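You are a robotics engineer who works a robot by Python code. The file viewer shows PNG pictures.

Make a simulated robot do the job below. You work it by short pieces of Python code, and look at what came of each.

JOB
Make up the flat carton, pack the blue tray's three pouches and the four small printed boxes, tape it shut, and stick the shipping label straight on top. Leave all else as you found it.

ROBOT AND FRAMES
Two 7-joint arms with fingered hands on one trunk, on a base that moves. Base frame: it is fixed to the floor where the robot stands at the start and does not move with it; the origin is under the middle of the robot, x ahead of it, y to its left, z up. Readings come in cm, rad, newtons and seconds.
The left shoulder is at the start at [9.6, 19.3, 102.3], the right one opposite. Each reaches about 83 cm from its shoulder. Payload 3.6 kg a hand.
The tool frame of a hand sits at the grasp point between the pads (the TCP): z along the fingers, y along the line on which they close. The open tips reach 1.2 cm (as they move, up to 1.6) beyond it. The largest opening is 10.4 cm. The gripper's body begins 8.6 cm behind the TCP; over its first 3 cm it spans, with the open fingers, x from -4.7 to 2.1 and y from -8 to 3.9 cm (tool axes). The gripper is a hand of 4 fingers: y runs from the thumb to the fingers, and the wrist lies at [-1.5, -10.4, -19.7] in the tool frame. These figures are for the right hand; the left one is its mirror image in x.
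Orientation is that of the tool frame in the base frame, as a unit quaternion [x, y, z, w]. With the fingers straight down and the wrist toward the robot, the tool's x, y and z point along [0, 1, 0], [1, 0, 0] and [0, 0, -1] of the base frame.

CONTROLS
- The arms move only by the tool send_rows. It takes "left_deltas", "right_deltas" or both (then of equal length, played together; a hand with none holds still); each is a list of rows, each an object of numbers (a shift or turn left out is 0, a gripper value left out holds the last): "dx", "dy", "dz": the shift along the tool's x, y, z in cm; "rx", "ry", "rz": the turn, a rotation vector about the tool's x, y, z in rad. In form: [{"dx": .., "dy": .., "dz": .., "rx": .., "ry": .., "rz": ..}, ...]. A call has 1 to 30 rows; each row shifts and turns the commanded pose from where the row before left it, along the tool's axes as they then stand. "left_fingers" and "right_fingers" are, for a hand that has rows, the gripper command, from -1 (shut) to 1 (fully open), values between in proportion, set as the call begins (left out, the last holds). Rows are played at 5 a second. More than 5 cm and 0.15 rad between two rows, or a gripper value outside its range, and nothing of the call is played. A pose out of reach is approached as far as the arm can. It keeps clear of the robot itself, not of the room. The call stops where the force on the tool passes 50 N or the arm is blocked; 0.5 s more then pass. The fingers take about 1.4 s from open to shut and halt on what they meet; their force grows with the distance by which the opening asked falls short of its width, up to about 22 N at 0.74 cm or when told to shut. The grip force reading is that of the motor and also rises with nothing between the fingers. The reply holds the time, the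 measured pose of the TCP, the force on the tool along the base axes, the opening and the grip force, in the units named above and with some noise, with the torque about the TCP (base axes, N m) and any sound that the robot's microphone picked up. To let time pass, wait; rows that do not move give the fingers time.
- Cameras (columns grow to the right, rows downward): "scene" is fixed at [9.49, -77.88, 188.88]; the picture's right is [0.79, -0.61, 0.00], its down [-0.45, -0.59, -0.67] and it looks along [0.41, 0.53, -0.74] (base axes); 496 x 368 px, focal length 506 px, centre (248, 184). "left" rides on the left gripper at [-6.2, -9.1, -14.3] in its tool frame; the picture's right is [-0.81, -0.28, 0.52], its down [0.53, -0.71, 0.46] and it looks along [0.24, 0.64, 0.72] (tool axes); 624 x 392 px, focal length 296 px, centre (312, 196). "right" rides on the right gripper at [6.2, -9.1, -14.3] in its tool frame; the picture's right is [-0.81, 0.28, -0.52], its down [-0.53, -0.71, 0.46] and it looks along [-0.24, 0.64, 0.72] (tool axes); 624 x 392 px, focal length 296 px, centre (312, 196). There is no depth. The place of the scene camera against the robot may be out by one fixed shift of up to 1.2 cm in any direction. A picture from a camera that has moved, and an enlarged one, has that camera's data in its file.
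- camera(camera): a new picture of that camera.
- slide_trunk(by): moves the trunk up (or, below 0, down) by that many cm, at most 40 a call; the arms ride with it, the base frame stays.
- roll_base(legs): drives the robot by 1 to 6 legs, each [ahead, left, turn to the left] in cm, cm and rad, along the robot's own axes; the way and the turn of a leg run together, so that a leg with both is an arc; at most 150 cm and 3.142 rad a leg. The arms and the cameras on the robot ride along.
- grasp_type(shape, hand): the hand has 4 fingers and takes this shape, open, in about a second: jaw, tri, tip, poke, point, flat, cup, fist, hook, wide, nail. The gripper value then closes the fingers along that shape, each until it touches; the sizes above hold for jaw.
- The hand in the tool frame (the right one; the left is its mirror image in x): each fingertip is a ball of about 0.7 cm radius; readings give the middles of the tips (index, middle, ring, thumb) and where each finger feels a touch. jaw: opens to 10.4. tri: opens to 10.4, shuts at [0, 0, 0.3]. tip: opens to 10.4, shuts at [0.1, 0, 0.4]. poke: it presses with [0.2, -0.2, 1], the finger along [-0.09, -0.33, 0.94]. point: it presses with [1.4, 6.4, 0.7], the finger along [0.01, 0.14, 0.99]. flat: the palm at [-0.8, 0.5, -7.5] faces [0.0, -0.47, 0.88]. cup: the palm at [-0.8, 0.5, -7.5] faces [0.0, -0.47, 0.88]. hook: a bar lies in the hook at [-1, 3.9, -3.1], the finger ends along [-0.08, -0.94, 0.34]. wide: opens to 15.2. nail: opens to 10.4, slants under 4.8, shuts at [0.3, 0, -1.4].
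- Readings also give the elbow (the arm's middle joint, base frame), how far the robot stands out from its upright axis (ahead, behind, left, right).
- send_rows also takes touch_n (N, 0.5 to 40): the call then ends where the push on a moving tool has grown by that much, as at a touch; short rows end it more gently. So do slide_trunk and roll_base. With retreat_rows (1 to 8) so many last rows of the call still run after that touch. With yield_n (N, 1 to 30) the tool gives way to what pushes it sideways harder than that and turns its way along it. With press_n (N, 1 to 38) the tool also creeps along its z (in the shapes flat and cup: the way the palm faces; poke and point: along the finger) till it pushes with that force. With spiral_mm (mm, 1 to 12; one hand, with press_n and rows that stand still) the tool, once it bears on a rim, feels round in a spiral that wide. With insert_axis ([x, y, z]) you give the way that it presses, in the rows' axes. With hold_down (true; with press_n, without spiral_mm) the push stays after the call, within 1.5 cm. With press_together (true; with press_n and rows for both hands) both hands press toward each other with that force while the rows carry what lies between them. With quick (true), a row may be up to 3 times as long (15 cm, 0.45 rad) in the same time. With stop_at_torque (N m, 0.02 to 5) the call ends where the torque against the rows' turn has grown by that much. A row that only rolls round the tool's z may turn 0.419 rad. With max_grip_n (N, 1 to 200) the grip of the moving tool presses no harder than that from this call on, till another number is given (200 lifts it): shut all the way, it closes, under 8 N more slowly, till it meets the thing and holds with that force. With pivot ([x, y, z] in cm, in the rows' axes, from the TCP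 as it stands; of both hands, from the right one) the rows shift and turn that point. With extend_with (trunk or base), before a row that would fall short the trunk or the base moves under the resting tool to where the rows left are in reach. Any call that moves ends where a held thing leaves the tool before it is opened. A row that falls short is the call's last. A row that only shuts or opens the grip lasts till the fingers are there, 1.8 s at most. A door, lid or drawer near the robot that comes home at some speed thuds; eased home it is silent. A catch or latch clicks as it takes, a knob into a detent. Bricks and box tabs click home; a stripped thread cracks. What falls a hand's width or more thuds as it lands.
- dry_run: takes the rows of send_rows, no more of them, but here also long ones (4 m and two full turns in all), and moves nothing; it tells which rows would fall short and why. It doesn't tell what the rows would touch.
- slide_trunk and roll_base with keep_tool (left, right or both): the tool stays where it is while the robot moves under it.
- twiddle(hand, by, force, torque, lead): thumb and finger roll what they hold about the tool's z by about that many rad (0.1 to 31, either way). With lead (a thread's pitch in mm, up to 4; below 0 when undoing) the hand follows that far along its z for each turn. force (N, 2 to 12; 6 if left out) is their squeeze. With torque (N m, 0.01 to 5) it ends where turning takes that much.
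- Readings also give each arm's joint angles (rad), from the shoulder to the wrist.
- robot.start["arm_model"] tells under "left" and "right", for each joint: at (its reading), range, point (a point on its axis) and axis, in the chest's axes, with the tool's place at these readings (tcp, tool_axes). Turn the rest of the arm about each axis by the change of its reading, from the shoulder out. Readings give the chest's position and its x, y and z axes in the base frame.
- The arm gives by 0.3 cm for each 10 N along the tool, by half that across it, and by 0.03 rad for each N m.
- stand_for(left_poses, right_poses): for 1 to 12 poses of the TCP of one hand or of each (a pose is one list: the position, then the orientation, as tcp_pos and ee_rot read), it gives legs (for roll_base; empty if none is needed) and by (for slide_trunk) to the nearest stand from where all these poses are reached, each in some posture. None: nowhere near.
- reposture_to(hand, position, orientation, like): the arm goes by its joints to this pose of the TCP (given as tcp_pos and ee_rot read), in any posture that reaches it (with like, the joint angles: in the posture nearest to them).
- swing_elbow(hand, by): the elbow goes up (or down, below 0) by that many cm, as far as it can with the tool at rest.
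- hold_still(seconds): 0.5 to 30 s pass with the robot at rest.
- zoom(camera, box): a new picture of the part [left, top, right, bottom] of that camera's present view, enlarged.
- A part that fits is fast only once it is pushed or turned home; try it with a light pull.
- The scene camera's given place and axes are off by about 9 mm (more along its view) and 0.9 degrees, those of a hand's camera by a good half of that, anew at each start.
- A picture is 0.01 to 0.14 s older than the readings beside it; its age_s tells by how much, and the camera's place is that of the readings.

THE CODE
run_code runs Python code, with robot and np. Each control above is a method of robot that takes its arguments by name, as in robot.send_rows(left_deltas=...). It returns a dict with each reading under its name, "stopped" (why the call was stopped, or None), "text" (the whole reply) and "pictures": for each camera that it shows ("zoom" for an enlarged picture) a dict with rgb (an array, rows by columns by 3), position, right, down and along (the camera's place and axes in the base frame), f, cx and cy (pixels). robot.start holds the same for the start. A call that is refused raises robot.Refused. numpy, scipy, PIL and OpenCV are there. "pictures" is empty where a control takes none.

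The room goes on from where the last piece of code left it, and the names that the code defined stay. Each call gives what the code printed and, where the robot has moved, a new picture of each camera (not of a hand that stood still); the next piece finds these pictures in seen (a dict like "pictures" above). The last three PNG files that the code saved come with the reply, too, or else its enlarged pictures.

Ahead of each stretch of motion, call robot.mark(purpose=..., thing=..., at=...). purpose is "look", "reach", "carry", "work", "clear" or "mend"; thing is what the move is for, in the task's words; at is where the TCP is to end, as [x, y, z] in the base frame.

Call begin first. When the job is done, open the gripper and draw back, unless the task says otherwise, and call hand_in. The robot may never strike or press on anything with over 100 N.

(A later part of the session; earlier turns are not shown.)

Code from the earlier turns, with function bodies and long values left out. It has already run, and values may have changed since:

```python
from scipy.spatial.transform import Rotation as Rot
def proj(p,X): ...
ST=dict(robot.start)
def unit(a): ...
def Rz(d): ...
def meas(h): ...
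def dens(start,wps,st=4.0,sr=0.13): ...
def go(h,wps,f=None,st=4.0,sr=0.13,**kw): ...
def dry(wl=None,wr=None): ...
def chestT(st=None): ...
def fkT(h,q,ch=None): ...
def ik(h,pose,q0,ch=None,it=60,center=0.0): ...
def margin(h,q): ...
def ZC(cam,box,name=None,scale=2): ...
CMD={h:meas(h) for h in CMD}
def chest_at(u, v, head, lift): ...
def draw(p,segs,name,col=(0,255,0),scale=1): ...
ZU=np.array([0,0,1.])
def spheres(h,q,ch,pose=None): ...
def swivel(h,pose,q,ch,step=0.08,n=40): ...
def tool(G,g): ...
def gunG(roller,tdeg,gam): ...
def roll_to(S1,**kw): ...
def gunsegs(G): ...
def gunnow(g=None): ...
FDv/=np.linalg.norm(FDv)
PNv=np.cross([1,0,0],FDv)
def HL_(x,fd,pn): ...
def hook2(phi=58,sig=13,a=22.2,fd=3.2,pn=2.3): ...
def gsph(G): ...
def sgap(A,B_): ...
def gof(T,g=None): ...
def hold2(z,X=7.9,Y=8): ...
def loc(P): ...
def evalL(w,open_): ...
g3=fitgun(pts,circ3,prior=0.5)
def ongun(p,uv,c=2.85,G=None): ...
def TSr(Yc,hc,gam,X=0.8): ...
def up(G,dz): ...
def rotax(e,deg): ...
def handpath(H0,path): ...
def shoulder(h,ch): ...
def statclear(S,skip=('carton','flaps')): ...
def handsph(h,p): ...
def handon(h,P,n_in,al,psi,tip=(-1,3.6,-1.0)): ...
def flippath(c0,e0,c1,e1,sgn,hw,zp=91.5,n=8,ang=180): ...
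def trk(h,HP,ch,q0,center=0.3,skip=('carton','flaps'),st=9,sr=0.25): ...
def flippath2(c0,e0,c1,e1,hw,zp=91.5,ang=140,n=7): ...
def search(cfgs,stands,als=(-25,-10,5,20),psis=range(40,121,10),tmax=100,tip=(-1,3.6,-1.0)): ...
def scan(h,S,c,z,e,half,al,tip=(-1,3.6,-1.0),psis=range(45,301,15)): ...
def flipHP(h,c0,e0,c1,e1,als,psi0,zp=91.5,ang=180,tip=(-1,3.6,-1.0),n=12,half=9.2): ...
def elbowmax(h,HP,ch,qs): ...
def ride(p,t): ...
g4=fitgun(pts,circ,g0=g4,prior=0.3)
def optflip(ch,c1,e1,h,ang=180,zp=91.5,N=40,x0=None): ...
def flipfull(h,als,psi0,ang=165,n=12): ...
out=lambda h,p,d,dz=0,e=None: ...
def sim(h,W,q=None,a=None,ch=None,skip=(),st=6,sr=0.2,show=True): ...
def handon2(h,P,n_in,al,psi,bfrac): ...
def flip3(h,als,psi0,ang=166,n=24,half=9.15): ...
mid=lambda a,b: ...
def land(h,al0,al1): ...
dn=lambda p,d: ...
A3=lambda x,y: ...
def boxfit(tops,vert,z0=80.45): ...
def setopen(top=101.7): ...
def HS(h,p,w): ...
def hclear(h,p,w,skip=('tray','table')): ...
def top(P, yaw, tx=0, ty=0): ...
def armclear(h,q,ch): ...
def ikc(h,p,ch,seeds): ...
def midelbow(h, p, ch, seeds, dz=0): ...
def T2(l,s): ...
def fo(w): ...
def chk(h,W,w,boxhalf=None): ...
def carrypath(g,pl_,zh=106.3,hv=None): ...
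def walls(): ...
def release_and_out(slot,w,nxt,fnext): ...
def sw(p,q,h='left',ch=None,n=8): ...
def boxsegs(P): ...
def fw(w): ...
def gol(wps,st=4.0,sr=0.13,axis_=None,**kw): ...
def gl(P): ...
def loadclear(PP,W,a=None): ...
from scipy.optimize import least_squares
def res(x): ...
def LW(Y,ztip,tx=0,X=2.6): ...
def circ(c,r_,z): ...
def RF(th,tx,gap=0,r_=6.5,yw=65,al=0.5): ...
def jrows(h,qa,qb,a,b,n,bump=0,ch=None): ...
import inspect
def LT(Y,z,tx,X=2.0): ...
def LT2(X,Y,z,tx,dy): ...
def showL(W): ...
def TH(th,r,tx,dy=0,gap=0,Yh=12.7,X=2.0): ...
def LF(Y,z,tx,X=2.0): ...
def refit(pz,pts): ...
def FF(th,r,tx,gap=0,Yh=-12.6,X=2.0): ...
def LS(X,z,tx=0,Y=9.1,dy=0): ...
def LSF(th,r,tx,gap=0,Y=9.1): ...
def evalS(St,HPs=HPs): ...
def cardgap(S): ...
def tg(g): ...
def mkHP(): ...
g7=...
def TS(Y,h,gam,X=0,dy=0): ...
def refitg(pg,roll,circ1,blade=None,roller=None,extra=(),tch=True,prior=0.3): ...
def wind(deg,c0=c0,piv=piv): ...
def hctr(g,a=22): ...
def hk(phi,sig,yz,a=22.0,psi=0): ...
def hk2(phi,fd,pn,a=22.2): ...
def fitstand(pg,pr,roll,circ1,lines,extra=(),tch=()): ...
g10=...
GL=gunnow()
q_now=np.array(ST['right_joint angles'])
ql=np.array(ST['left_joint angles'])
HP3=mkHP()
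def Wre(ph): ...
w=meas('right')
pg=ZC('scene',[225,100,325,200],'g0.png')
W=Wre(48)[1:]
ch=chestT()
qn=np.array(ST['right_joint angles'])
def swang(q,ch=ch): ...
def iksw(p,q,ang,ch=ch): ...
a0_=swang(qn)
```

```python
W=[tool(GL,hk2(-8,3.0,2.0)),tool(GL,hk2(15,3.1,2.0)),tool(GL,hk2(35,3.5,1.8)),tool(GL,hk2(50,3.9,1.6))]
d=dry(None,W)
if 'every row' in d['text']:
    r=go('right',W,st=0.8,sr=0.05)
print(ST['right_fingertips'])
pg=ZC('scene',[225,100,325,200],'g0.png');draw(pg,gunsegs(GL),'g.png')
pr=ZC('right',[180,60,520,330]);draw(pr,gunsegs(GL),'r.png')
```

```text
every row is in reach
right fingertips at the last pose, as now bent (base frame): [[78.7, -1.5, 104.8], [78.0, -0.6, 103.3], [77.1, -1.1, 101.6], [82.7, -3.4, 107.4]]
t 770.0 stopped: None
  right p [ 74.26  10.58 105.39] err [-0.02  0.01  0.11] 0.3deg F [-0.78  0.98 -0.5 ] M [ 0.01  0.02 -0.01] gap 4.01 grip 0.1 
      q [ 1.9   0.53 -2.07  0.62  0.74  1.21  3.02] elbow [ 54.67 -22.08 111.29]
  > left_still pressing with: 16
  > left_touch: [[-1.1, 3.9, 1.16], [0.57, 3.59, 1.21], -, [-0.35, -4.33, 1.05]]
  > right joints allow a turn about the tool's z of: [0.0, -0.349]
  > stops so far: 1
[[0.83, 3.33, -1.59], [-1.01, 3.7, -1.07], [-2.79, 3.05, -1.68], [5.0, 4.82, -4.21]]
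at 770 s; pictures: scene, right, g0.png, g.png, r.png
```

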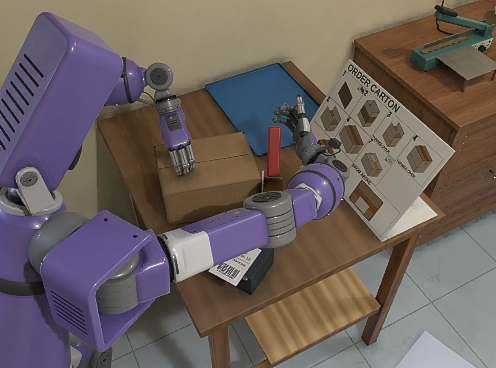

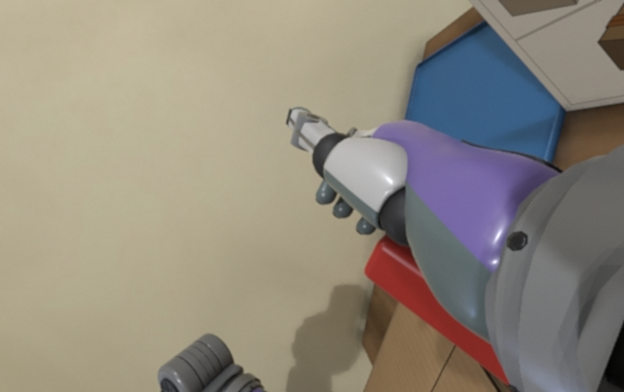

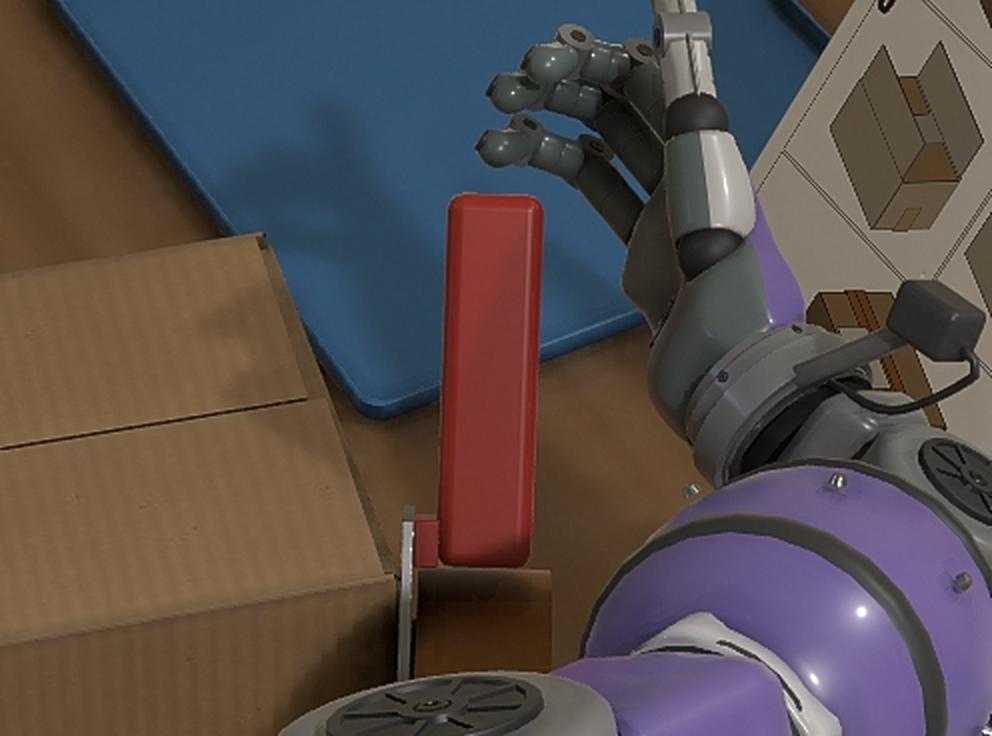

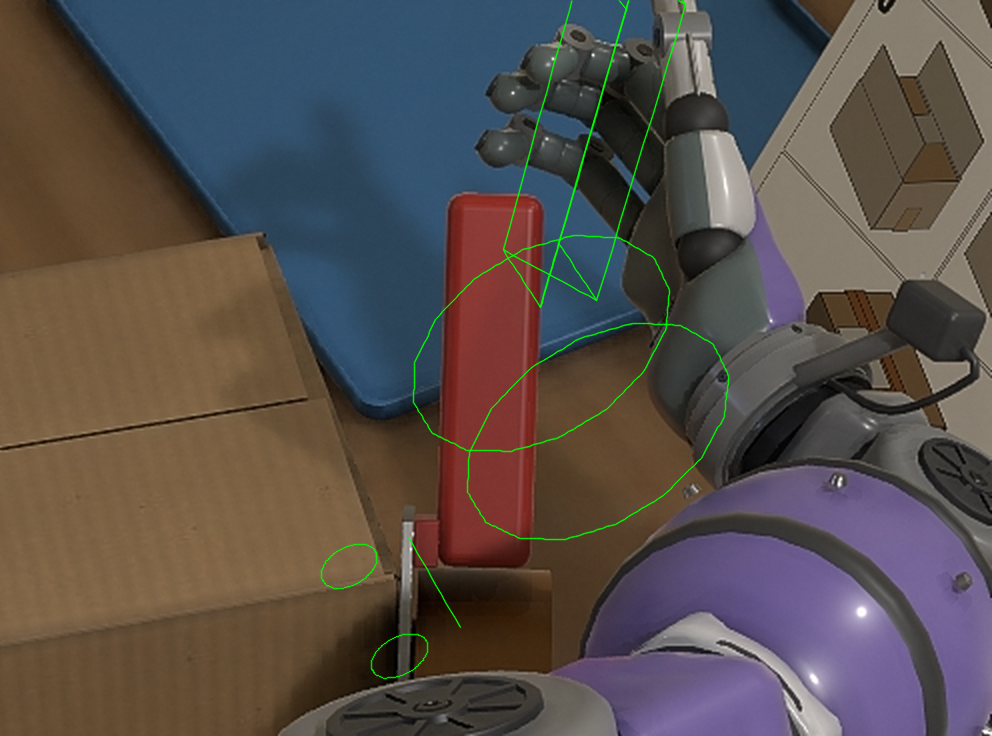

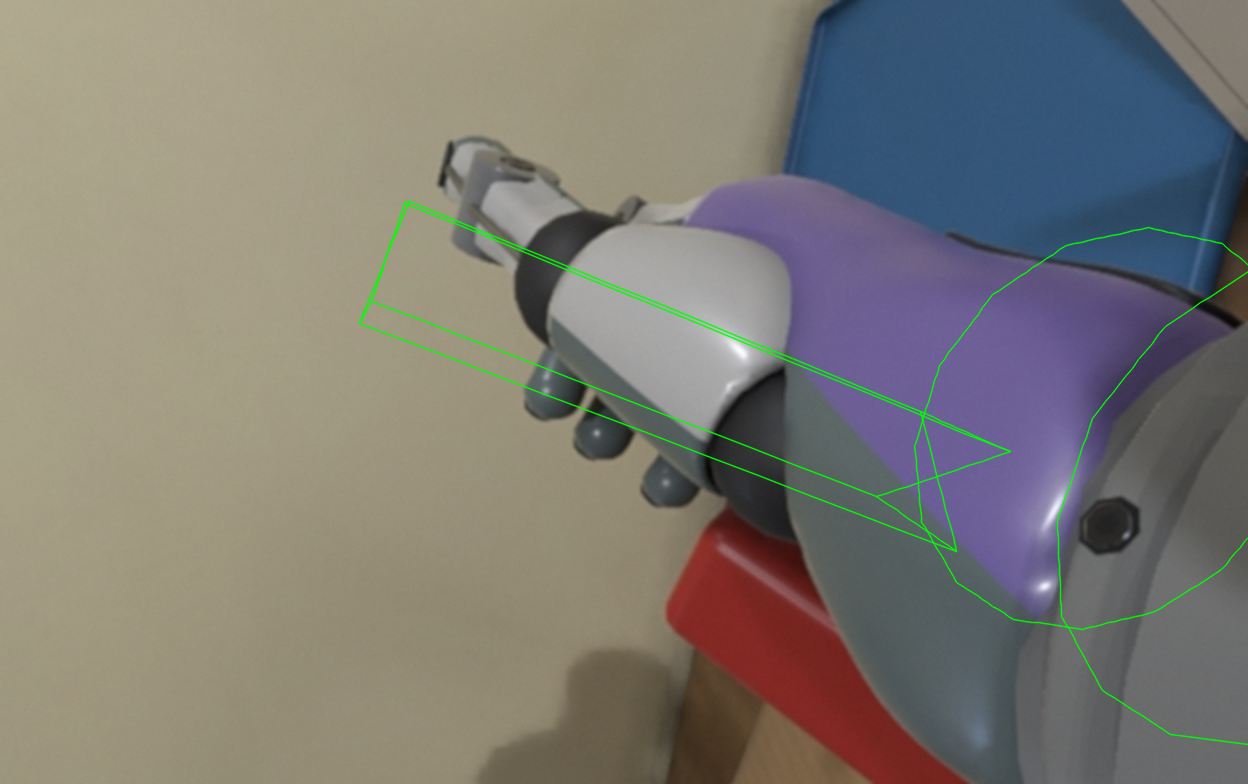

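```python
print(r['text'][-600:])
pg=ZC('scene',[230,110,330,230],'g0.png')
pr=ZC('right',[330,200,624,392],'r.png')
pl=ZC('left',[0,0,624,392],'l.png')
```

```text
nger_gap: 4.01
right_grasp_force: 0.1
right_shape: hook
right_fingertips: [[0.83, 3.33, -1.59], [-1.01, 3.7, -1.07], [-2.79, 3.05, -1.68], [5.0, 4.82, -4.21]]
right_joint angles: [1.902, 0.531, -2.072, 0.62, 0.742, 1.211, 3.021]
right_elbow: [50.22, -30.89, 111.29]
right joints allow a turn about the tool's z of: [0.0, -0.349]
trunk travel left (down, up): [-40.1, 13.5]
robot x, y, heading: [6.49, -12.05, 0.354]
stands out: [75.9, 26.0, 38.3, 42.6]
chest position: [11.27, -10.43, 117.99]
chest axes: [[0.8296, 0.3042, -0.4681], [-0.3442, 0.9389, 0.0001], [0.4396, 0.161, 0.8836]]
stops so far: 1
at 770 s; pictures: g0.png, r.png, l.png
```

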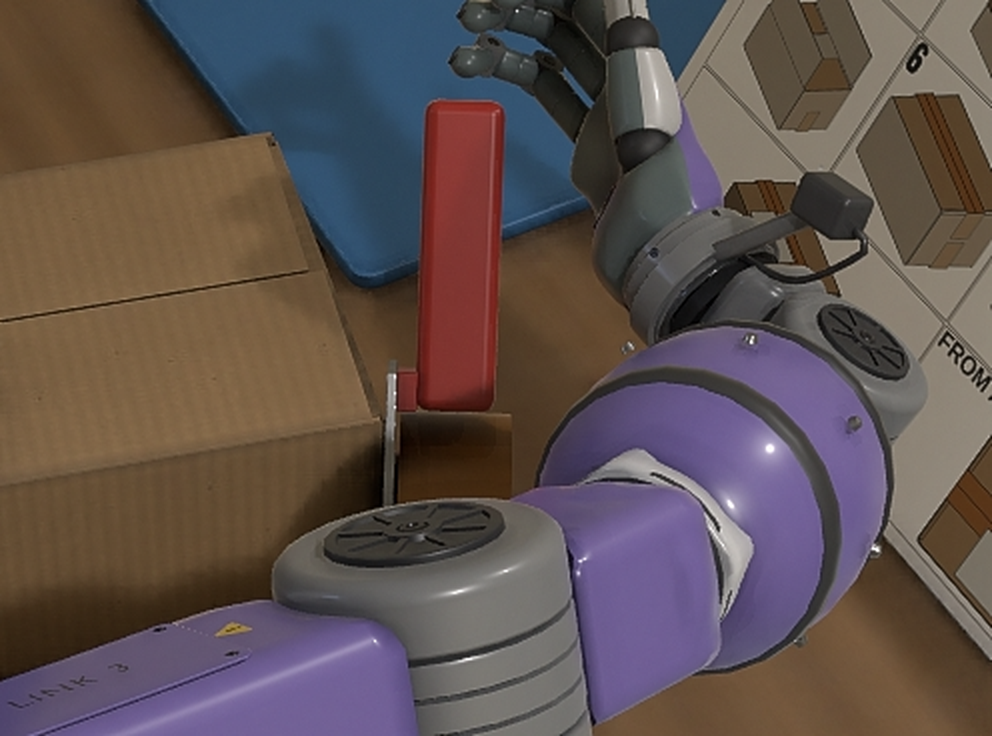

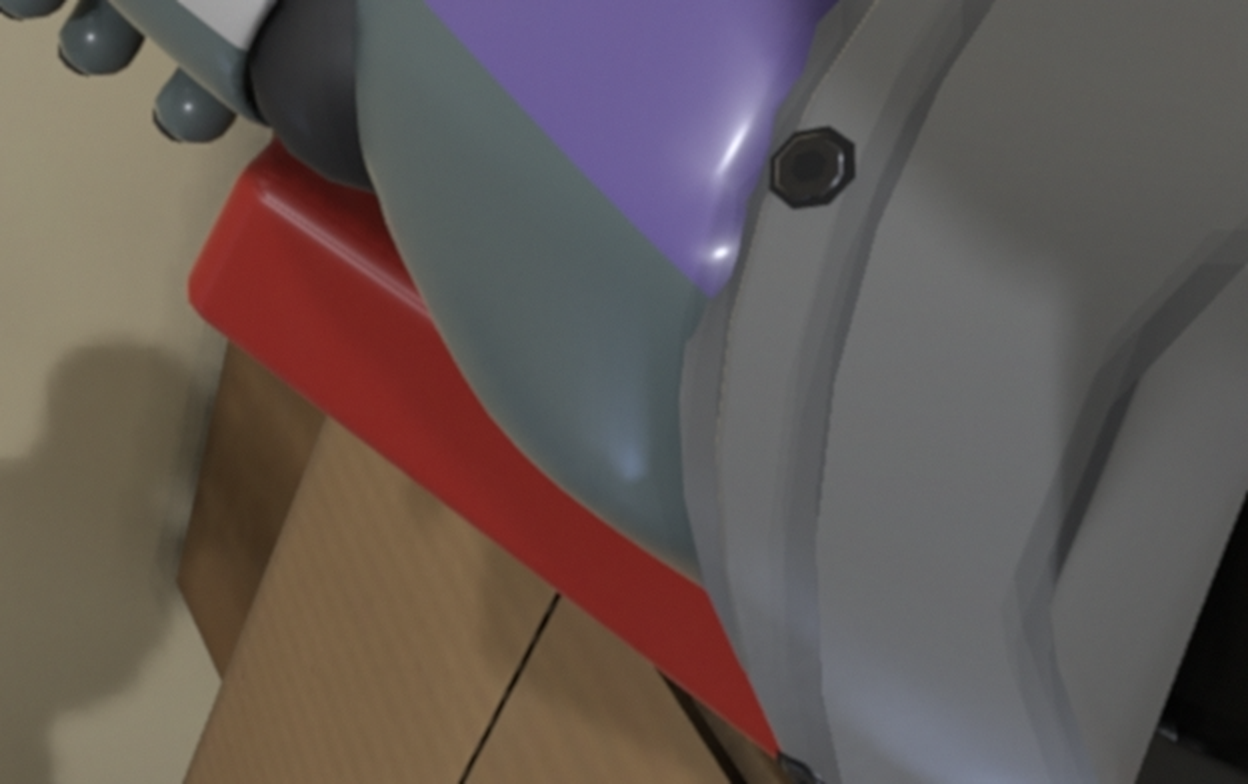

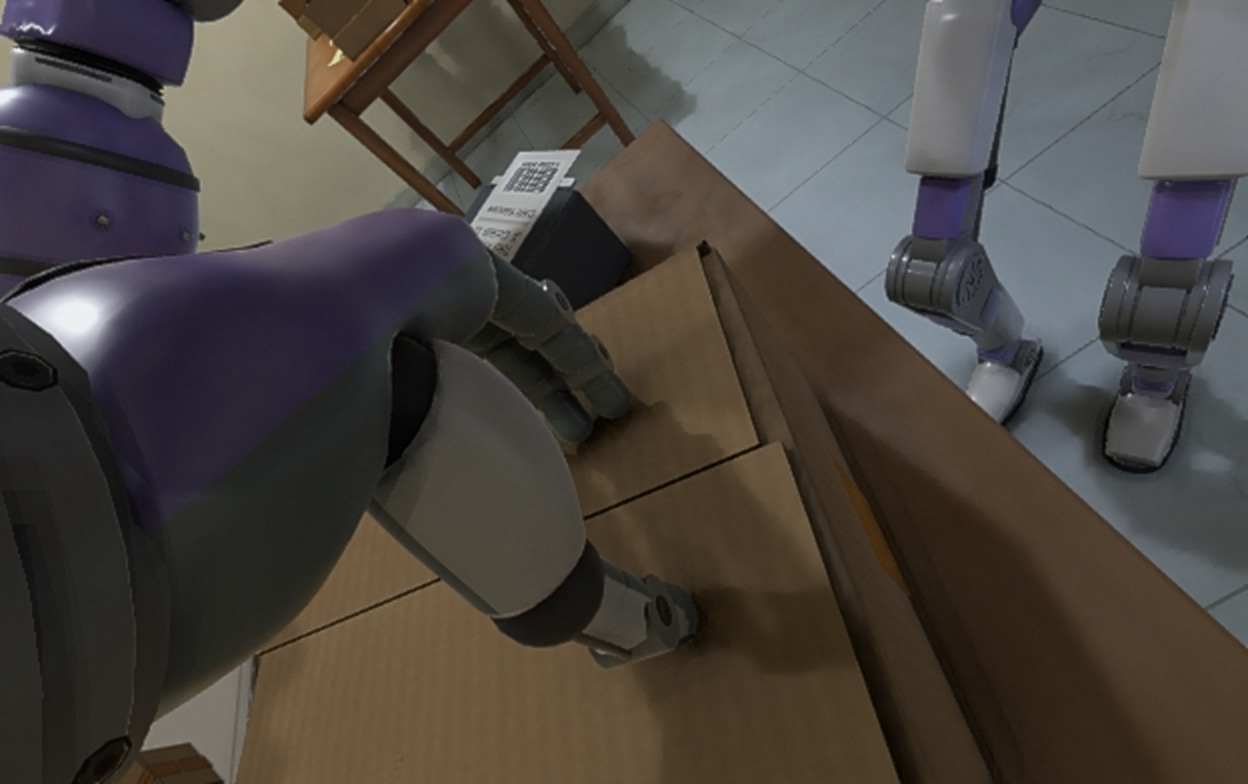

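```python
def fitfree(G0,pts,lines=(),circ=(),extra=None):
    piv=np.array([18,3.6,0])
    def Gx(x):
        R_=G0[1]@Rot.from_rotvec(x[3:]).as_matrix();return (G0[0]+G0[1]@(piv+x[:3])-R_@piv,R_)
    def rs_(x):
        G=Gx(x);T=lambda l:G[0]+G[1]@np.array(l,float);o=[]
        sc=lambda p,l:((T(l)-p['position'])@p['along'])/p['f']
        for p,uv,l in pts:o+=list((np.array(proj(p,T(l))[:2])-uv)*sc(p,l))
        for p,uvs,(l0,l1) in lines:
            A,B_=np.array(proj(p,T(l0))[:2]),np.array(proj(p,T(l1))[:2]);n=np.array([B_[1]-A[1],A[0]-B_[0]]);n/=np.linalg.norm(n)
            for uv in uvs:o.append((np.array(uv)-A)@n*sc(p,l0))
        for p,uvs,(a0,b0,c0,r_) in circ:
            K=np.array([proj(p,T((a0+r_*np.cos(t),b0+r_*np.sin(t),c0)))[:2] for t in np.linspace(0,2*np.pi,361)])
            for uv in uvs:o.append(np.linalg.norm(K-uv,axis=1).min()*sc(p,(a0,b0,c0)))
        if extra:o+=list(extra(G))
        return np.array(o)
    s=least_squares(rs_,np.zeros(6),x_scale=[1,1,1,.1,.1,.1],jac='3-point');G=Gx(s.x);print('res',rs_(s.x).round(2));return G
G0=gunG((64,-6,81.2),240,130)
ex_=lambda G:[0.5*(G[0][2]-81.2),0.5*((G[0]+G[1]@np.array([10.5,5.95,0]))[2]-85.4),2*G[1][2,2]]
GF=fitfree(G0,[(pg,(464,103),(29.2,2.9,0)),(pg,(456,408),(16.5,2.7,0))],
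   lines=[(pg,[(425,120),(417,395)],((16.4,2.8,1.55),(29.4,2.8,1.55))),(pg,[(504,120),(495,395)],((16.4,2.8,-1.55),(29.4,2.8,-1.55))),(pr,[(205,322),(775,752)],((16.4,2.65,-1.3),(29.4,2.65,-1.3)))],
   circ=[(pg,[(511,420),(512,490)],(10.5,5.95,-2.55,5.4))],extra=ex_)
print(GF[0],GF[1],loc(GF[0]),'gam',np.degrees(np.arcsin(GF[1][2,0])),'head',np.degrees(np.arctan2(GF[1][1,0],GF[1][0,0])))
draw(pg,gunsegs(GF),'g.png');draw(pr,gunsegs(GF),'r.png')
```

```text
res [ 0.03  0.15 -0.08  0.05  0.06  0.03 -0.08 -0.14 -0.11  0.32  0.04  0.03 -0.06  0.52 -0.02]
[63.87 -8.59 81.08] [[ 0.29  0.44 -0.85]
 [ 0.48  0.7   0.52]
 [ 0.83 -0.56 -0.01]] [-20.75 -12.79  81.08] gam 55.94605594634969 head 59.20623180959858
at 770 s; pictures: g.png, r.png
```

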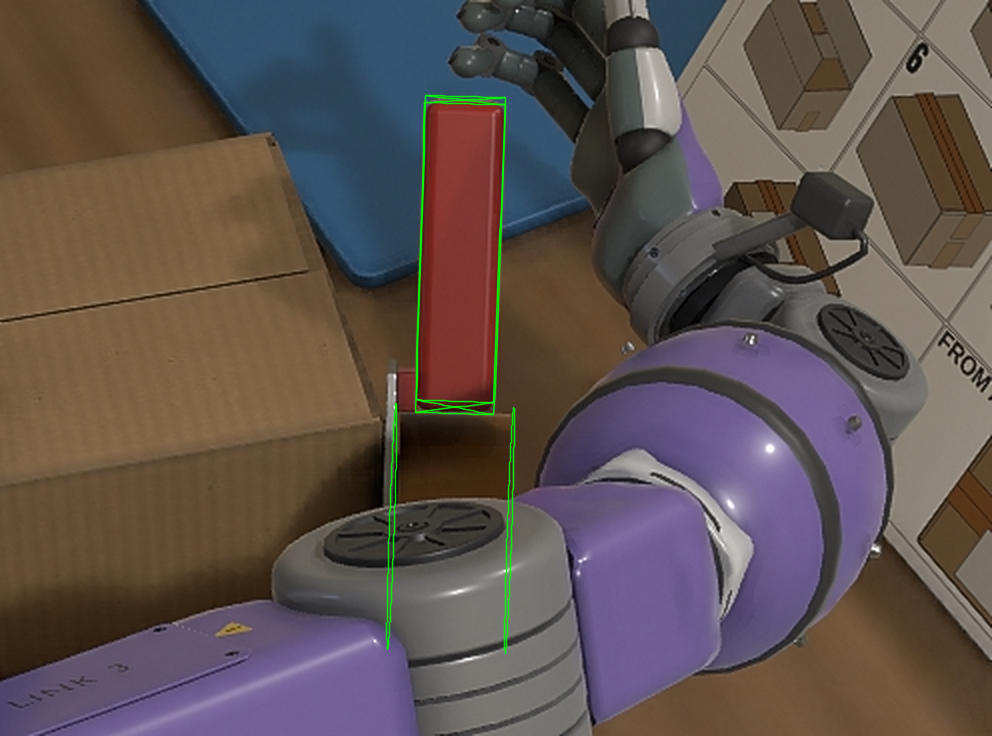

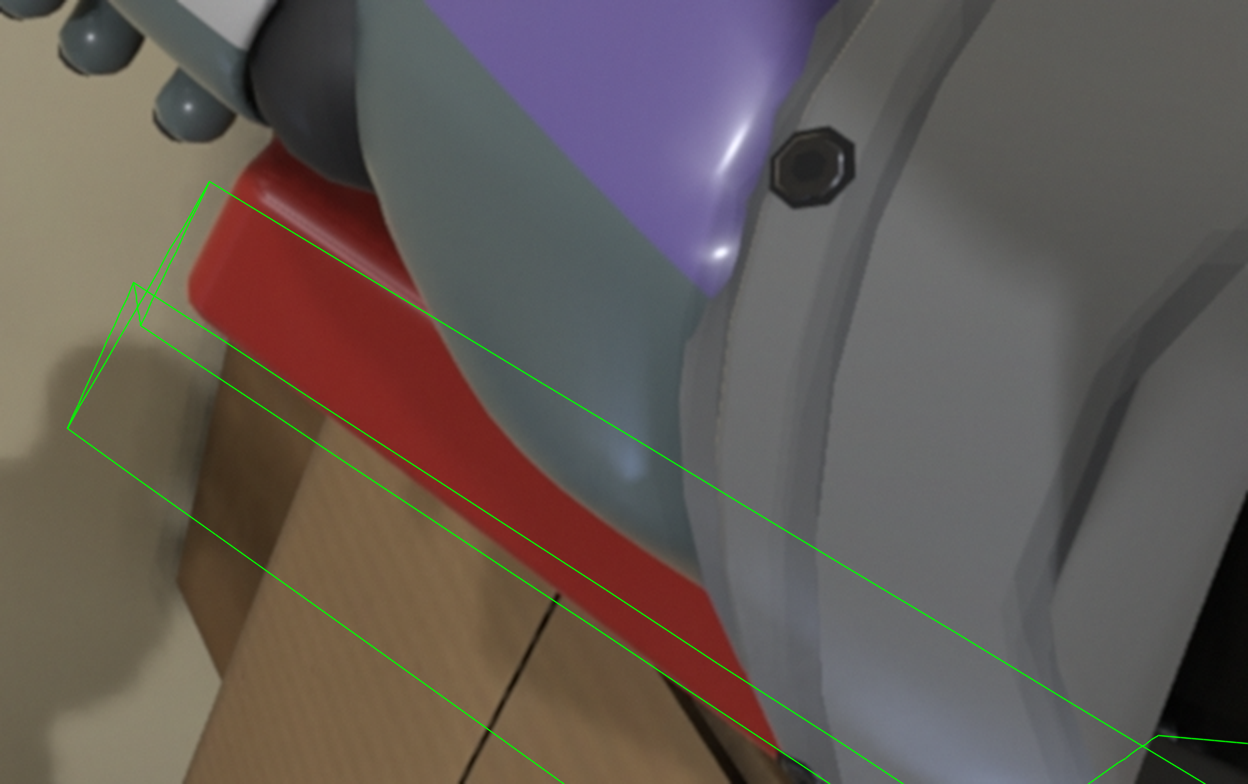

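```python
ex_=lambda G:[0.3*(G[0][2]-81.2),0.1*((G[0]+G[1]@np.array([10.5,5.95,0]))[2]-85.4),2*G[1][2,2]]
GF=fitfree(GF,[(pg,(464,103),(29.2,2.9,0)),(pg,(456,408),(16.5,2.7,0)),(pr,(190,300),(29.2,2.65,1.45)),(pr,(245,176),(29.2,2.65,-1.45))],
   lines=[(pg,[(425,120),(417,395)],((16.4,2.8,1.55),(29.4,2.8,1.55))),(pg,[(504,120),(495,395)],((16.4,2.8,-1.55),(29.4,2.8,-1.55))),(pr,[(205,322),(775,752)],((16.4,2.62,1.42),(29.4,2.62,1.42))),(pr,[(265,195),(420,308)],((16.4,2.7,-1.4),(29.4,2.7,-1.4)))],
   circ=[(pg,[(511,420),(512,490)],(10.5,5.95,-2.55,5.4))],extra=ex_)
print(GF[0],GF[1],loc(GF[0]),'gam',np.degrees(np.arcsin(GF[1][2,0])),'head',np.degrees(np.arctan2(GF[1][1,0],GF[1][0,0])),'roll z',(GF[0]+GF[1]@np.array([10.5,5.95,0])))
draw(pg,gunsegs(GF),'g.png');draw(pr,gunsegs(GF),'r.png')
```

```text
res [ 0.04  0.05 -0.04 -0.11 -0.05  0.09  0.07  0.06  0.11  0.07 -0.1  -0.13  0.02 -0.01  0.03  0.08  0.04  0.05  0.05  0.02 -0.02]
[63.87 -8.68 81.37] [[ 0.33  0.41 -0.85]
 [ 0.55  0.65  0.52]
 [ 0.77 -0.64 -0.01]] [-20.84 -12.81  81.37] gam 50.020133382243145 head 59.14008096066301 roll z [69.74  0.98 85.6 ]
at 770 s; pictures: g.png, r.png
```

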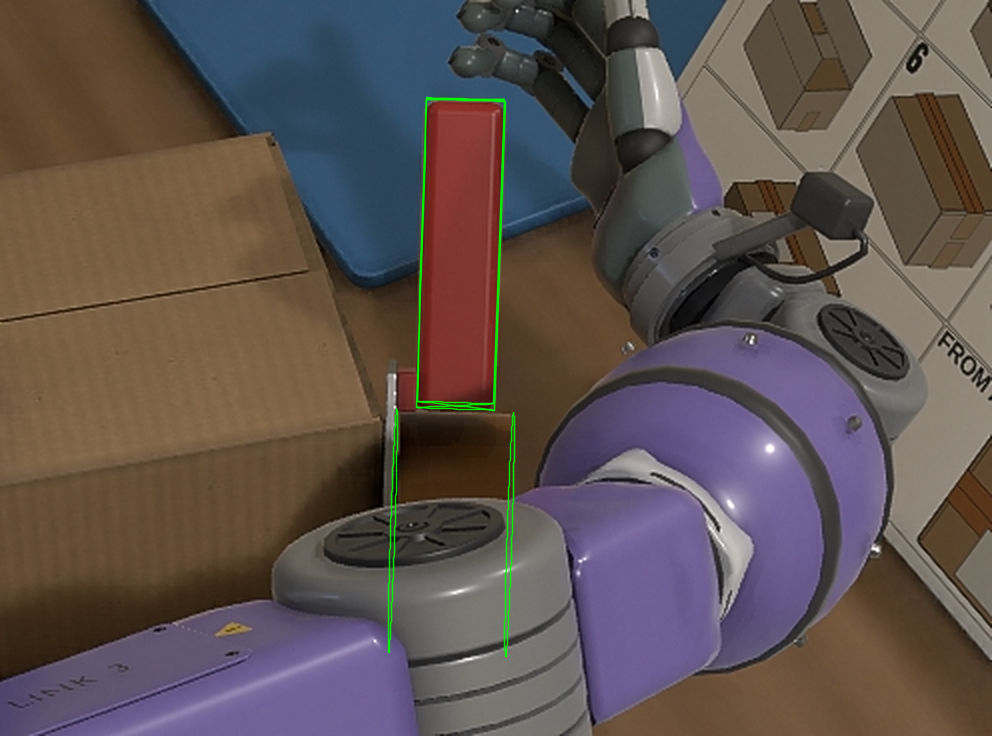

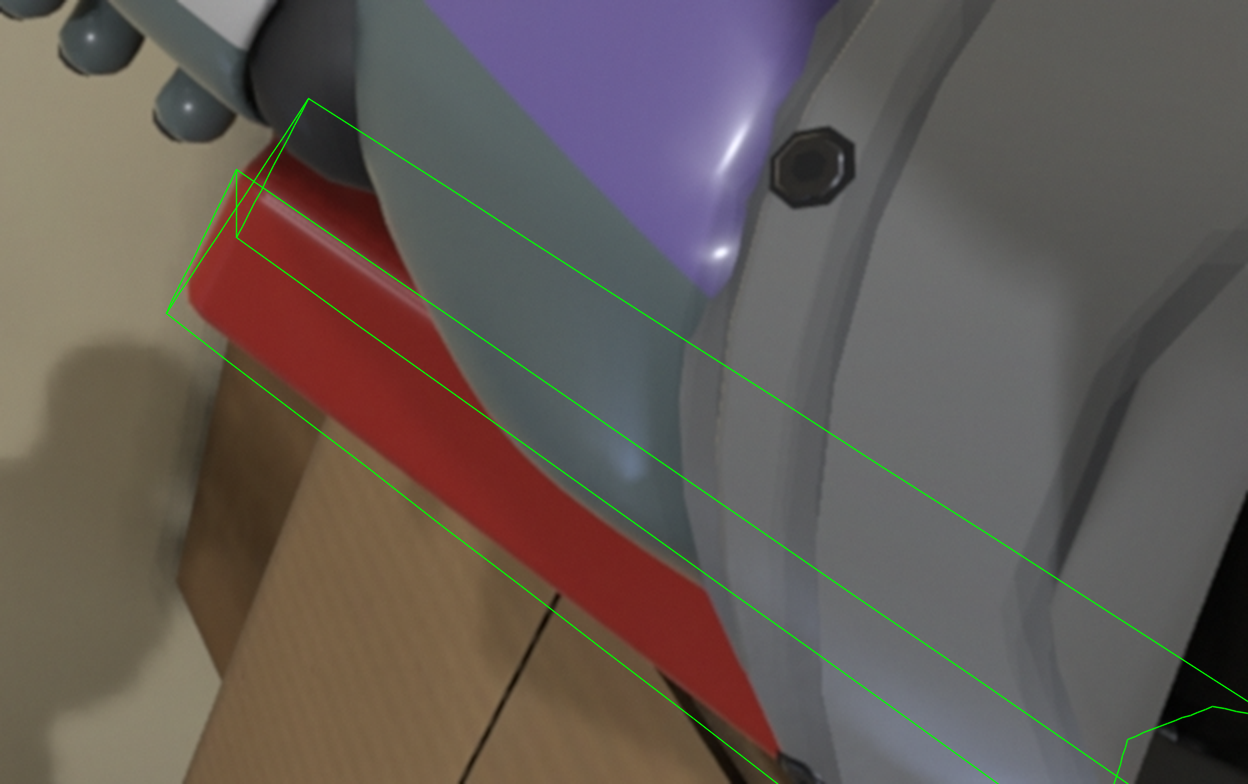

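```python
def mir(g,a0=22.3):
    M=Rz(180);c_=np.array([a0,3.6,0]);return (c_+M@(g[0]-c_),M@g[1])
gm3=mir(g3);g_act=gm3;HPm=mkHP();g_act=g10
qTm=np.array([1.6,0.1,-0.3,0.9,0.7,-0.6,-1.3])
def evalS2(St,HPs,q0,lift=15):
    cht=chest_at(*St,lift);x=trk('right',HPs,cht,q0)
    if x is None: print(St,None);return
    ql2=ik('left',meas('left'),ql,cht,it=60,center=0.1);ql3=ik('left',hold2(93.6,7.8,9),ql2[0],cht,it=80,center=0.1)
    torso=np.array([(*(cht[0]+cht[1]@np.array([0,0,dz])),12) for dz in(-10,0,10,20,30)])
    def rs_(q): 
        p,R_=fkT('right',q,cht)[:2];return np.r_[spheres('right',q,cht)[5:],HS('right',(p,R_),2),gsph(gof((p,R_),gm3))]
    l3=np.r_[spheres('left',ql3[0],cht),HS('left',hold2(93.6,7.8,9),0)]
    print(St,x[0],x[1],x[2][1].round(1),x[2][4].round(1),x[2][7].round(1),x[2][-2].round(1),'torso',min(sgap(rs_(q),torso) for q in x[2]),'Lgap',[sgap(rs_(q),l3) for q in x[2][5:]])
    return x
for St in [(2.3,-11,24.2),(8.4,-10.8,30),(0,-12,28),(5,-10,20)]: evalS2(St,HPm,qTm)
for ph in (50,58,68):
    w=tool(GF,mir(hk2(ph,3.5,1.9,22.3)));wr_=w[0]+w[1]@np.array([-1.5,-10.4,-19.7]);print(ph,wr_.round(1),[round(float(np.linalg.norm(wr_-fkT('right',qn,chest_at(*S,15))[2][1])),1) for S in [(8.4,-10.8,30),(14,-11,30),(16,-11,30),(14,-11,40),(16,-14,30)]],hclear('right',w,4,skip=()),cardgap(HS('right',w,4)))
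```

```text
(2.3, -11, 24.2) None
(8.4, -10.8, 30) None
(0, -12, 28) None
(5, -10, 20) None
50 [89.  -5.5 99.8] [69.2, 64.1, 62.2, 61.4, 63.2] (1.2, 'carton', 0) 4.7
58 [ 87.4  -7.  101.6] [66.9, 61.7, 59.8, 59.0, 60.8] (1.6, 'carton', 0) 7.0
68 [ 84.9  -8.4 103.7] [63.8, 58.5, 56.7, 55.9, 57.6] (2.2, 'carton', 1) 10.1
at 770 s; pictures: none, as the robot has not moved
```

```python
WRIST=np.array([-1.5,-10.4,-19.7])
for n,g in [('g3',g3),('g4',g4),('g7',g7),('gm3',gm3),('hook2',hook2())]: print(n,(g[0]+g[1]@WRIST).round(1))
cht=chest_at(8.4,-10.8,30,15)
for p in HPm[1::3]:
    wr_=p[0]+p[1]@WRIST;print(wr_.round(0),np.linalg.norm(wr_-fkT('right',qn,cht)[2][1]).round(1))
    for s5 in(-2,-0.7,0.7,2):
        for s6 in(-0.8,0.8):
            q,e,_=ik('right',p,np.array([1.2,0.1,-0.5,1.3,s5,s6,-1.0]),cht,it=80,center=0.3)
            if e<0.01: print('    ',q.round(1),round(margin('right',q),2))
```

```text
g3 [ 20.4  -4.8 -16.2]
g4 [ 20.5  -8.4 -13.1]
g7 [ 22.2 -11.8  -7.4]
gm3 [ 24.2  12.  -16.2]
hook2 [ 20.2  10.  -19.1]
[ 86. -10. 105.] 64.3
[ 71.  -6. 118.] 50.2
     [ 1.5  0.5 -0.5  1.4  1.9 -1.1 -2.1] 0.89
     [ 1.4  0.3 -0.1  1.4 -1.5  1.3  1.1] 0.7
     [ 1.5  0.5 -0.4  1.4  1.9 -1.1 -2.1] 0.89
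     [ 1.9  0.8 -1.2  1.4 -0.5  0.7  0.7] 1.1
     [ 1.5  0.4 -0.3  1.4  1.8 -1.2 -2.1] 0.83
     [ 2.2  0.8 -1.7  1.4  0.1  0.7  0.3] 0.79
     [ 1.4  0.4 -0.3  1.4  1.8 -1.2 -2.1] 0.81
     [ 2.2  0.8 -1.8  1.4  0.1  0.7  0.3] 0.76
[ 36.   4. 121.] 30.3
     [ 1.2 -0.2 -0.6  2.3  0.6 -1.6 -1.8] 0.23
     [ 1.3 -0.1 -0.7  2.3 -2.5  1.5  1.5] 0.23
     [ 1.4  0.1 -0.8  2.3  0.7 -1.3 -1.4] 0.23
     [ 2.3  0.4 -1.7  2.3  0.5 -0.7 -0.5] 0.23
     [ 1.5  0.2 -1.   2.3  0.7 -1.2 -1.3] 0.23
     [ 1.6  0.3 -1.   2.3  0.7 -1.2 -1.2] 0.23
     [ 1.7  0.3 -1.1  2.3  0.7 -1.1 -1.1] 0.23
     [ 1.4  0.1 -0.8  2.3  0.7 -1.4 -1.4] 0.23
[ 35.   4. 114.] 29.9
     [ 1.  -0.1 -0.7  2.3  0.4 -1.4 -1.9] 0.21
     [ 1.  -0.  -0.8  2.3 -2.7  1.4  1.3] 0.18
     [ 1.2  0.2 -1.   2.3  0.5 -1.2 -1.5] 0.21
     [ 2.1  0.4 -1.7  2.3  0.3 -0.8 -0.5] 0.21
     [ 1.4  0.2 -1.1  2.3  0.5 -1.2 -1.4] 0.21
     [ 1.4  0.3 -1.1  2.3  0.5 -1.1 -1.3] 0.21
     [ 1.5  0.3 -1.1  2.3  0.5 -1.1 -1.2] 0.21
     [ 1.1  0.1 -0.9  2.3  0.5 -1.3 -1.6] 0.21
at 770 s; pictures: none, as the robot has not moved
```

```python
q_end=np.array(ST['right_joint angles']);q_st=np.array([1.07,0.28,-0.38,1.61,-0.2,-0.66,2.53]);ch=chestT()
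st0=fkT('right',q_st,ch)[:2];path_=dens(st0,W,0.8,0.05)
LIMS=np.array([[-1.15,2.97],[-.4,2.57],[-2.57,2.57],[.03,2.51],[-2.86,2.86],[-2.01,2.01],[-3.02,3.02]])
def jac(q):
    p0,R0=fkT('right',q,ch)[:2];J=np.zeros((6,7))
    for j in range(7):
        d=q.copy();d[j]+=1e-4;p1,R1=fkT('right',d,ch)[:2];J[:3,j]=(p1-p0)/1e-4/100;J[3:,j]=Rot.from_matrix(R1@R0.T).as_rotvec()/1e-4
    return J,p0,R0
def dik(q,path,w=np.ones(7)):
    q=q.copy();o=[]
    for p in path:
        for _ in range(3):
            J,p0,R0=jac(q);e=np.r_[(p[0]-p0)/100,Rot.from_matrix(p[1]@R0.T).as_rotvec()];ww=w.copy()
            for k in range(3):
                dq=ww*(J.T@np.linalg.solve((J*ww)@J.T+1e-6*np.eye(6),e));bad=((q+dq>LIMS[:,1])|(q+dq<LIMS[:,0]))&(ww>1e-5)
                if not bad.any():break
                ww[bad]=1e-6
            q=np.clip(q+dq,LIMS[:,0],LIMS[:,1])
        o.append(q.copy())
    return o
for w in (np.ones(7),np.array([1,1,1,1,.4,.4,.4]),np.array([1,1,1,1,2,2,2.])):
    o=dik(q_st,path_,w);print(w,[x.round(1).tolist() for x in o[5::6]],o[-1].round(2))
print(q_end)
```

```text
[1. 1. 1. 1. 1. 1. 1.] [[1.1, 0.5, -0.5, 1.5, 0.2, -0.4, 2.5], [1.4, 0.7, -1.0, 1.4, 0.6, 0.0, 2.5], [1.8, 0.8, -1.6, 1.1, 0.5, 0.6, 2.9], [1.9, 0.6, -1.9, 0.7, 0.6, 1.1, 3.0]] [ 1.9   0.52 -2.09  0.59  0.76  1.23  3.02]
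[1.  1.  1.  1.  0.4 0.4 0.4] [[1.2, 0.5, -0.6, 1.5, 0.1, -0.4, 2.6], [1.4, 0.7, -1.0, 1.4, 0.4, 0.0, 2.7], [1.7, 0.8, -1.5, 1.1, 0.5, 0.6, 2.9], [1.9, 0.6, -1.9, 0.7, 0.6, 1.1, 3.0]] [ 1.9   0.51 -2.11  0.59  0.78  1.23  3.02]
[1. 1. 1. 1. 2. 2. 2.] [[1.1, 0.5, -0.5, 1.5, 0.2, -0.4, 2.4], [1.4, 0.7, -1.0, 1.4, 0.9, 0.0, 2.2], [1.8, 0.8, -1.6, 1.1, 0.6, 0.6, 2.8], [1.9, 0.6, -1.9, 0.7, 0.6, 1.1, 3.0]] [ 1.9   0.51 -2.1   0.59  0.77  1.23  3.02]
[ 1.9   0.53 -2.07  0.62  0.74  1.21  3.02]
at 770 s; pictures: none, as the robot has not moved
```

```python
def jac(q,h='right'):
    P,R_,pts,axs=fkT(h,q,ch);return np.vstack([np.cross(axs,P-pts).T/100,axs.T]),P,R_
def dsim(W,q=None,a=None,show=True,st=1.5,sr=0.06,G=None):
    q=np.array(ST['right_joint angles']) if q is None else q;a=a or CMD['right']
    for w in W:
        ps_=dens(a,[w],st,sr);o=dik(q,ps_);q=o[-1];a=w
        e=max(np.linalg.norm(fkT('right',x,ch)[0]-p[0]) for x,p in zip(o,ps_))
        if show:print('  ',w[0].round(0),q.round(1),'e%.1f m%.2f'%(e,min(margin('right',x) for x in o)),min(armclear('right',x,ch) for x in o),min(hclear('right',p,4,skip=()) for p in ps_),'elb',fkT('right',q,ch)[2][3].round(0))
    return q
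T=meas('right');gc=(GF[1].T@(T[0]-GF[0]),GF[1].T@T[1]);print(hctr(gc,29)-HL_(0,0,0),((hctr(gc,29)-HL_(0,0,0))@np.c_[FDv,PNv]).round(1),np.degrees(Rot.from_matrix(gc[1]).as_euler('ZXY')))
WA=[tool(GF,hk2(-5,0.5,5.5,25)),tool(GF,hk2(-20,1.0,4.0,22.5)),tool(GF,hk2(-22,1.2,2.0,22.3))]
gA=hk2(-26,0.3,1.7,22.3)
def stance(ro,head,dz=0): return gunG((ro[0],ro[1],81.3+dz),head+180,130)
for ro,hd in [((66,-5),-30),((68,-3),-45)]:
    WB=[tool(stance(GF[0][:2]*(1-t)+np.array(ro)*t,59+(hd-59)*t,2*(t<1)),gA) for t in(0,.33,.66,1)]
    GS2=stance(ro,hd)
    WC=[tool(GS2,hk2(-22,0.8,4.2)),tool(GS2,hk2(20,1.5,4)),tool(GS2,hk2(58,2.6,3.6)),tool(GS2,hk2(58,3.5,1.8))]
    g_act=g3;WD=[tool(up(GS2,4),g3),TS(-18,-4,115,-6,-12)]+mkHP()[:4];g_act=g10
    print(ro,hd);dsim(WA+WB+WC+WD)
```

```text
[-3.41  0.28  5.08] [2.6 4.3] [-25.58 -12.29  23.87]
(66, -5) -30
   [73. 10. 98.] [ 2.2  0.6 -2.6  1.2  0.7  1.   3. ] e11.7 m-0.02 (9.2, 'printer') (2.5, 'carton', 6) elb [ 55. -25. 117.]
   [72. 10. 96.] [ 2.3  0.6 -2.6  1.3  0.7  0.7  3. ] e10.6 m-0.02 (9.5, 'printer') (1.8, 'carton', 6) elb [ 55. -26. 120.]
   [70. 10. 97.] [ 2.3  0.6 -2.6  1.4  0.8  0.6  3. ] e5.5 m-0.02 (10.4, 'carton') (0.1, 'carton', 6) elb [ 55. -26. 121.]
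   [70. 11. 98.] [ 2.3  0.6 -2.6  1.4  0.8  0.5  3. ] e4.7 m-0.02 (10.5, 'carton') (0.2, 'carton', 6) elb [ 55. -26. 122.]
   [80.  7. 98.] [ 2.4  0.7 -2.6  1.4  1.1  0.2  3. ] e4.1 m-0.02 (11.3, 'carton') (1.6, 'carton', 6) elb [ 54. -28. 123.]
   [86. -1. 98.] [ 1.6  1.  -1.3  1.5  0.6 -0.6  3. ] e0.0 m0.03 (15.0, 'printer') (11.3, 'carton', 9) elb [ 52. -37. 109.]
   [ 86. -11.  96.] [ 1.   0.7 -0.4  1.7  0.1 -1.2  3. ] e0.0 m-0.00 (7.7, 'printer') (10.8, 'table', 7) elb [ 46. -34.  97.]
   [ 84. -13.  96.] [ 0.9  0.8 -0.3  1.8  0.1 -1.1  3. ] e0.0 m-0.01 (7.9, 'printer') (10.5, 'table', 7) elb [ 44. -37.  97.]
   [ 83. -11.  98.] [ 0.9  1.1 -0.6  1.5  0.7  0.1  2.9] e0.0 m-0.00 (8.3, 'printer') (10.3, 'printer', 17) elb [ 44. -44. 104.]
   [ 80. -12.  99.] [ 1.9  0.9 -2.5  1.   1.4  1.4  3. ] e2.9 m-0.02 (8.3, 'table') (7.6, 'table', 17) elb [ 53. -34. 112.]
   [ 79. -12. 101.] [ 1.9  0.9 -2.5  1.   1.3  1.5  3. ] e2.0 m-0.02 (8.4, 'table') (8.2, 'table', 17) elb [ 53. -35. 112.]
   [ 83. -10. 103.] [ 2.5  1.1 -2.6  1.7  2.4  0.5  1.9] e0.6 m-0.02 (9.7, 'table') (9.4, 'table', 17) elb [ 50. -41. 121.]
   [ 86.   3. 110.] [ 2.5  0.8 -2.6  1.5  2.6  0.6  1.7] e0.0 m-0.00 (14.3, 'printer') (13.9, 'printer', 17) elb [ 54. -31. 125.]
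   [ 84.  12. 113.] [ 2.4  0.6 -2.4  1.3  2.4  0.4  1.9] e0.0 m0.03 (15.9, 'carton') (15.5, 'carton', 17) elb [ 54. -26. 124.]
   [ 83.  12. 109.] [ 2.3  0.6 -2.4  1.4  2.4  0.5  1.9] e0.0 m0.17 (12.7, 'carton') (12.3, 'carton', 17) elb [ 55. -26. 123.]
   [ 82.  13. 116.] [ 2.5  0.6 -2.5  1.5  2.5  0.5  1.8] e0.0 m0.11 (13.7, 'carton') (13.3, 'carton', 17) elb [ 54. -26. 127.]
   [ 78.  14. 117.] [ 2.6  0.6 -2.5  1.6  2.7  0.6  1.6] e0.0 m0.03 (17.9, 'carton') (17.5, 'carton', 17) elb [ 53. -26. 129.]
(68, -3) -45
   [73. 10. 98.] [ 2.2  0.6 -2.6  1.2  0.7  1.   3. ] e11.7 m-0.02 (9.2, 'printer') (2.5, 'carton', 6) elb [ 55. -25. 117.]
   [72. 10. 96.] [ 2.3  0.6 -2.6  1.3  0.7  0.7  3. ] e10.6 m-0.02 (9.5, 'printer') (1.8, 'carton', 6) elb [ 55. -26. 120.]
   [70. 10. 97.] [ 2.3  0.6 -2.6  1.4  0.8  0.6  3. ] e5.5 m-0.02 (10.4, 'carton') (0.1, 'carton', 6) elb [ 55. -26. 121.]
   [70. 11. 98.] [ 2.3  0.6 -2.6  1.4  0.8  0.5  3. ] e4.7 m-0.02 (10.5, 'carton') (0.2, 'carton', 6) elb [ 55. -26. 122.]
   [82.  6. 98.] [ 2.3  0.7 -2.5  1.3  1.1  0.1  3. ] e4.1 m-0.02 (11.3, 'carton') (1.7, 'carton', 6) elb [ 54. -29. 122.]
   [88. -4. 98.] [ 1.4  0.9 -0.9  1.5  0.5 -0.8  3. ] e0.0 m-0.01 (13.6, 'printer') (12.4, 'carton', 16) elb [ 51. -36. 106.]
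   [ 86. -14.  96.] [ 1.   0.5 -0.2  1.6 -0.2 -1.4  3. ] e0.0 m-0.02 (5.2, 'printer') (10.8, 'table', 7) elb [ 45. -29.  94.]
   [ 84. -15.  96.] [ 0.9  0.5 -0.2  1.8 -0.2 -1.3  3. ] e0.0 m-0.02 (4.9, 'printer') (10.5, 'table', 7) elb [ 43. -32.  93.]
   [ 82. -13.  98.] [ 0.6  0.8 -0.1  1.7  0.3 -0.3  3. ] e0.0 m-0.02 (4.8, 'printer') (7.9, 'printer', 17) elb [ 39. -41.  95.]
   [ 80. -14.  99.] [ 1.1  1.1 -1.1  1.1  0.7  0.9  3. ] e0.0 m-0.02 (7.7, 'table') (7.3, 'table', 17) elb [ 47. -41. 104.]
   [ 78. -13. 101.] [ 1.1  1.1 -1.1  1.2  0.8  0.9  3. ] e0.0 m0.01 (8.2, 'table') (7.7, 'table', 17) elb [ 46. -43. 105.]
   [ 84. -12. 103.] [ 2.5  1.1 -2.5  1.8  2.8  0.8  1.6] e0.0 m0.03 (9.2, 'table') (8.8, 'table', 17) elb [ 50. -41. 120.]
   [ 86.   3. 110.] [ 2.4  0.8 -2.4  1.5  2.7  0.6  1.6] e0.0 m0.04 (12.9, 'printer') (12.5, 'printer', 17) elb [ 54. -32. 123.]
   [ 84.  12. 113.] [ 2.3  0.7 -2.2  1.3  2.5  0.4  1.7] e0.0 m0.17 (15.9, 'carton') (15.5, 'carton', 17) elb [ 55. -27. 122.]
   [ 83.  12. 109.] [ 2.3  0.7 -2.2  1.4  2.4  0.4  1.7] e0.0 m0.32 (12.7, 'carton') (12.3, 'carton', 17) elb [ 55. -27. 121.]
   [ 82.  13. 116.] [ 2.5  0.7 -2.3  1.5  2.6  0.4  1.6] e0.0 m0.24 (13.7, 'carton') (13.3, 'carton', 17) elb [ 54. -28. 125.]
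   [ 78.  14. 117.] [ 2.6  0.6 -2.4  1.6  2.7  0.6  1.5] e0.0 m0.15 (17.9, 'carton') (17.5, 'carton', 17) elb [ 53. -27. 128.]
at 770 s; pictures: none, as the robot has not moved
```

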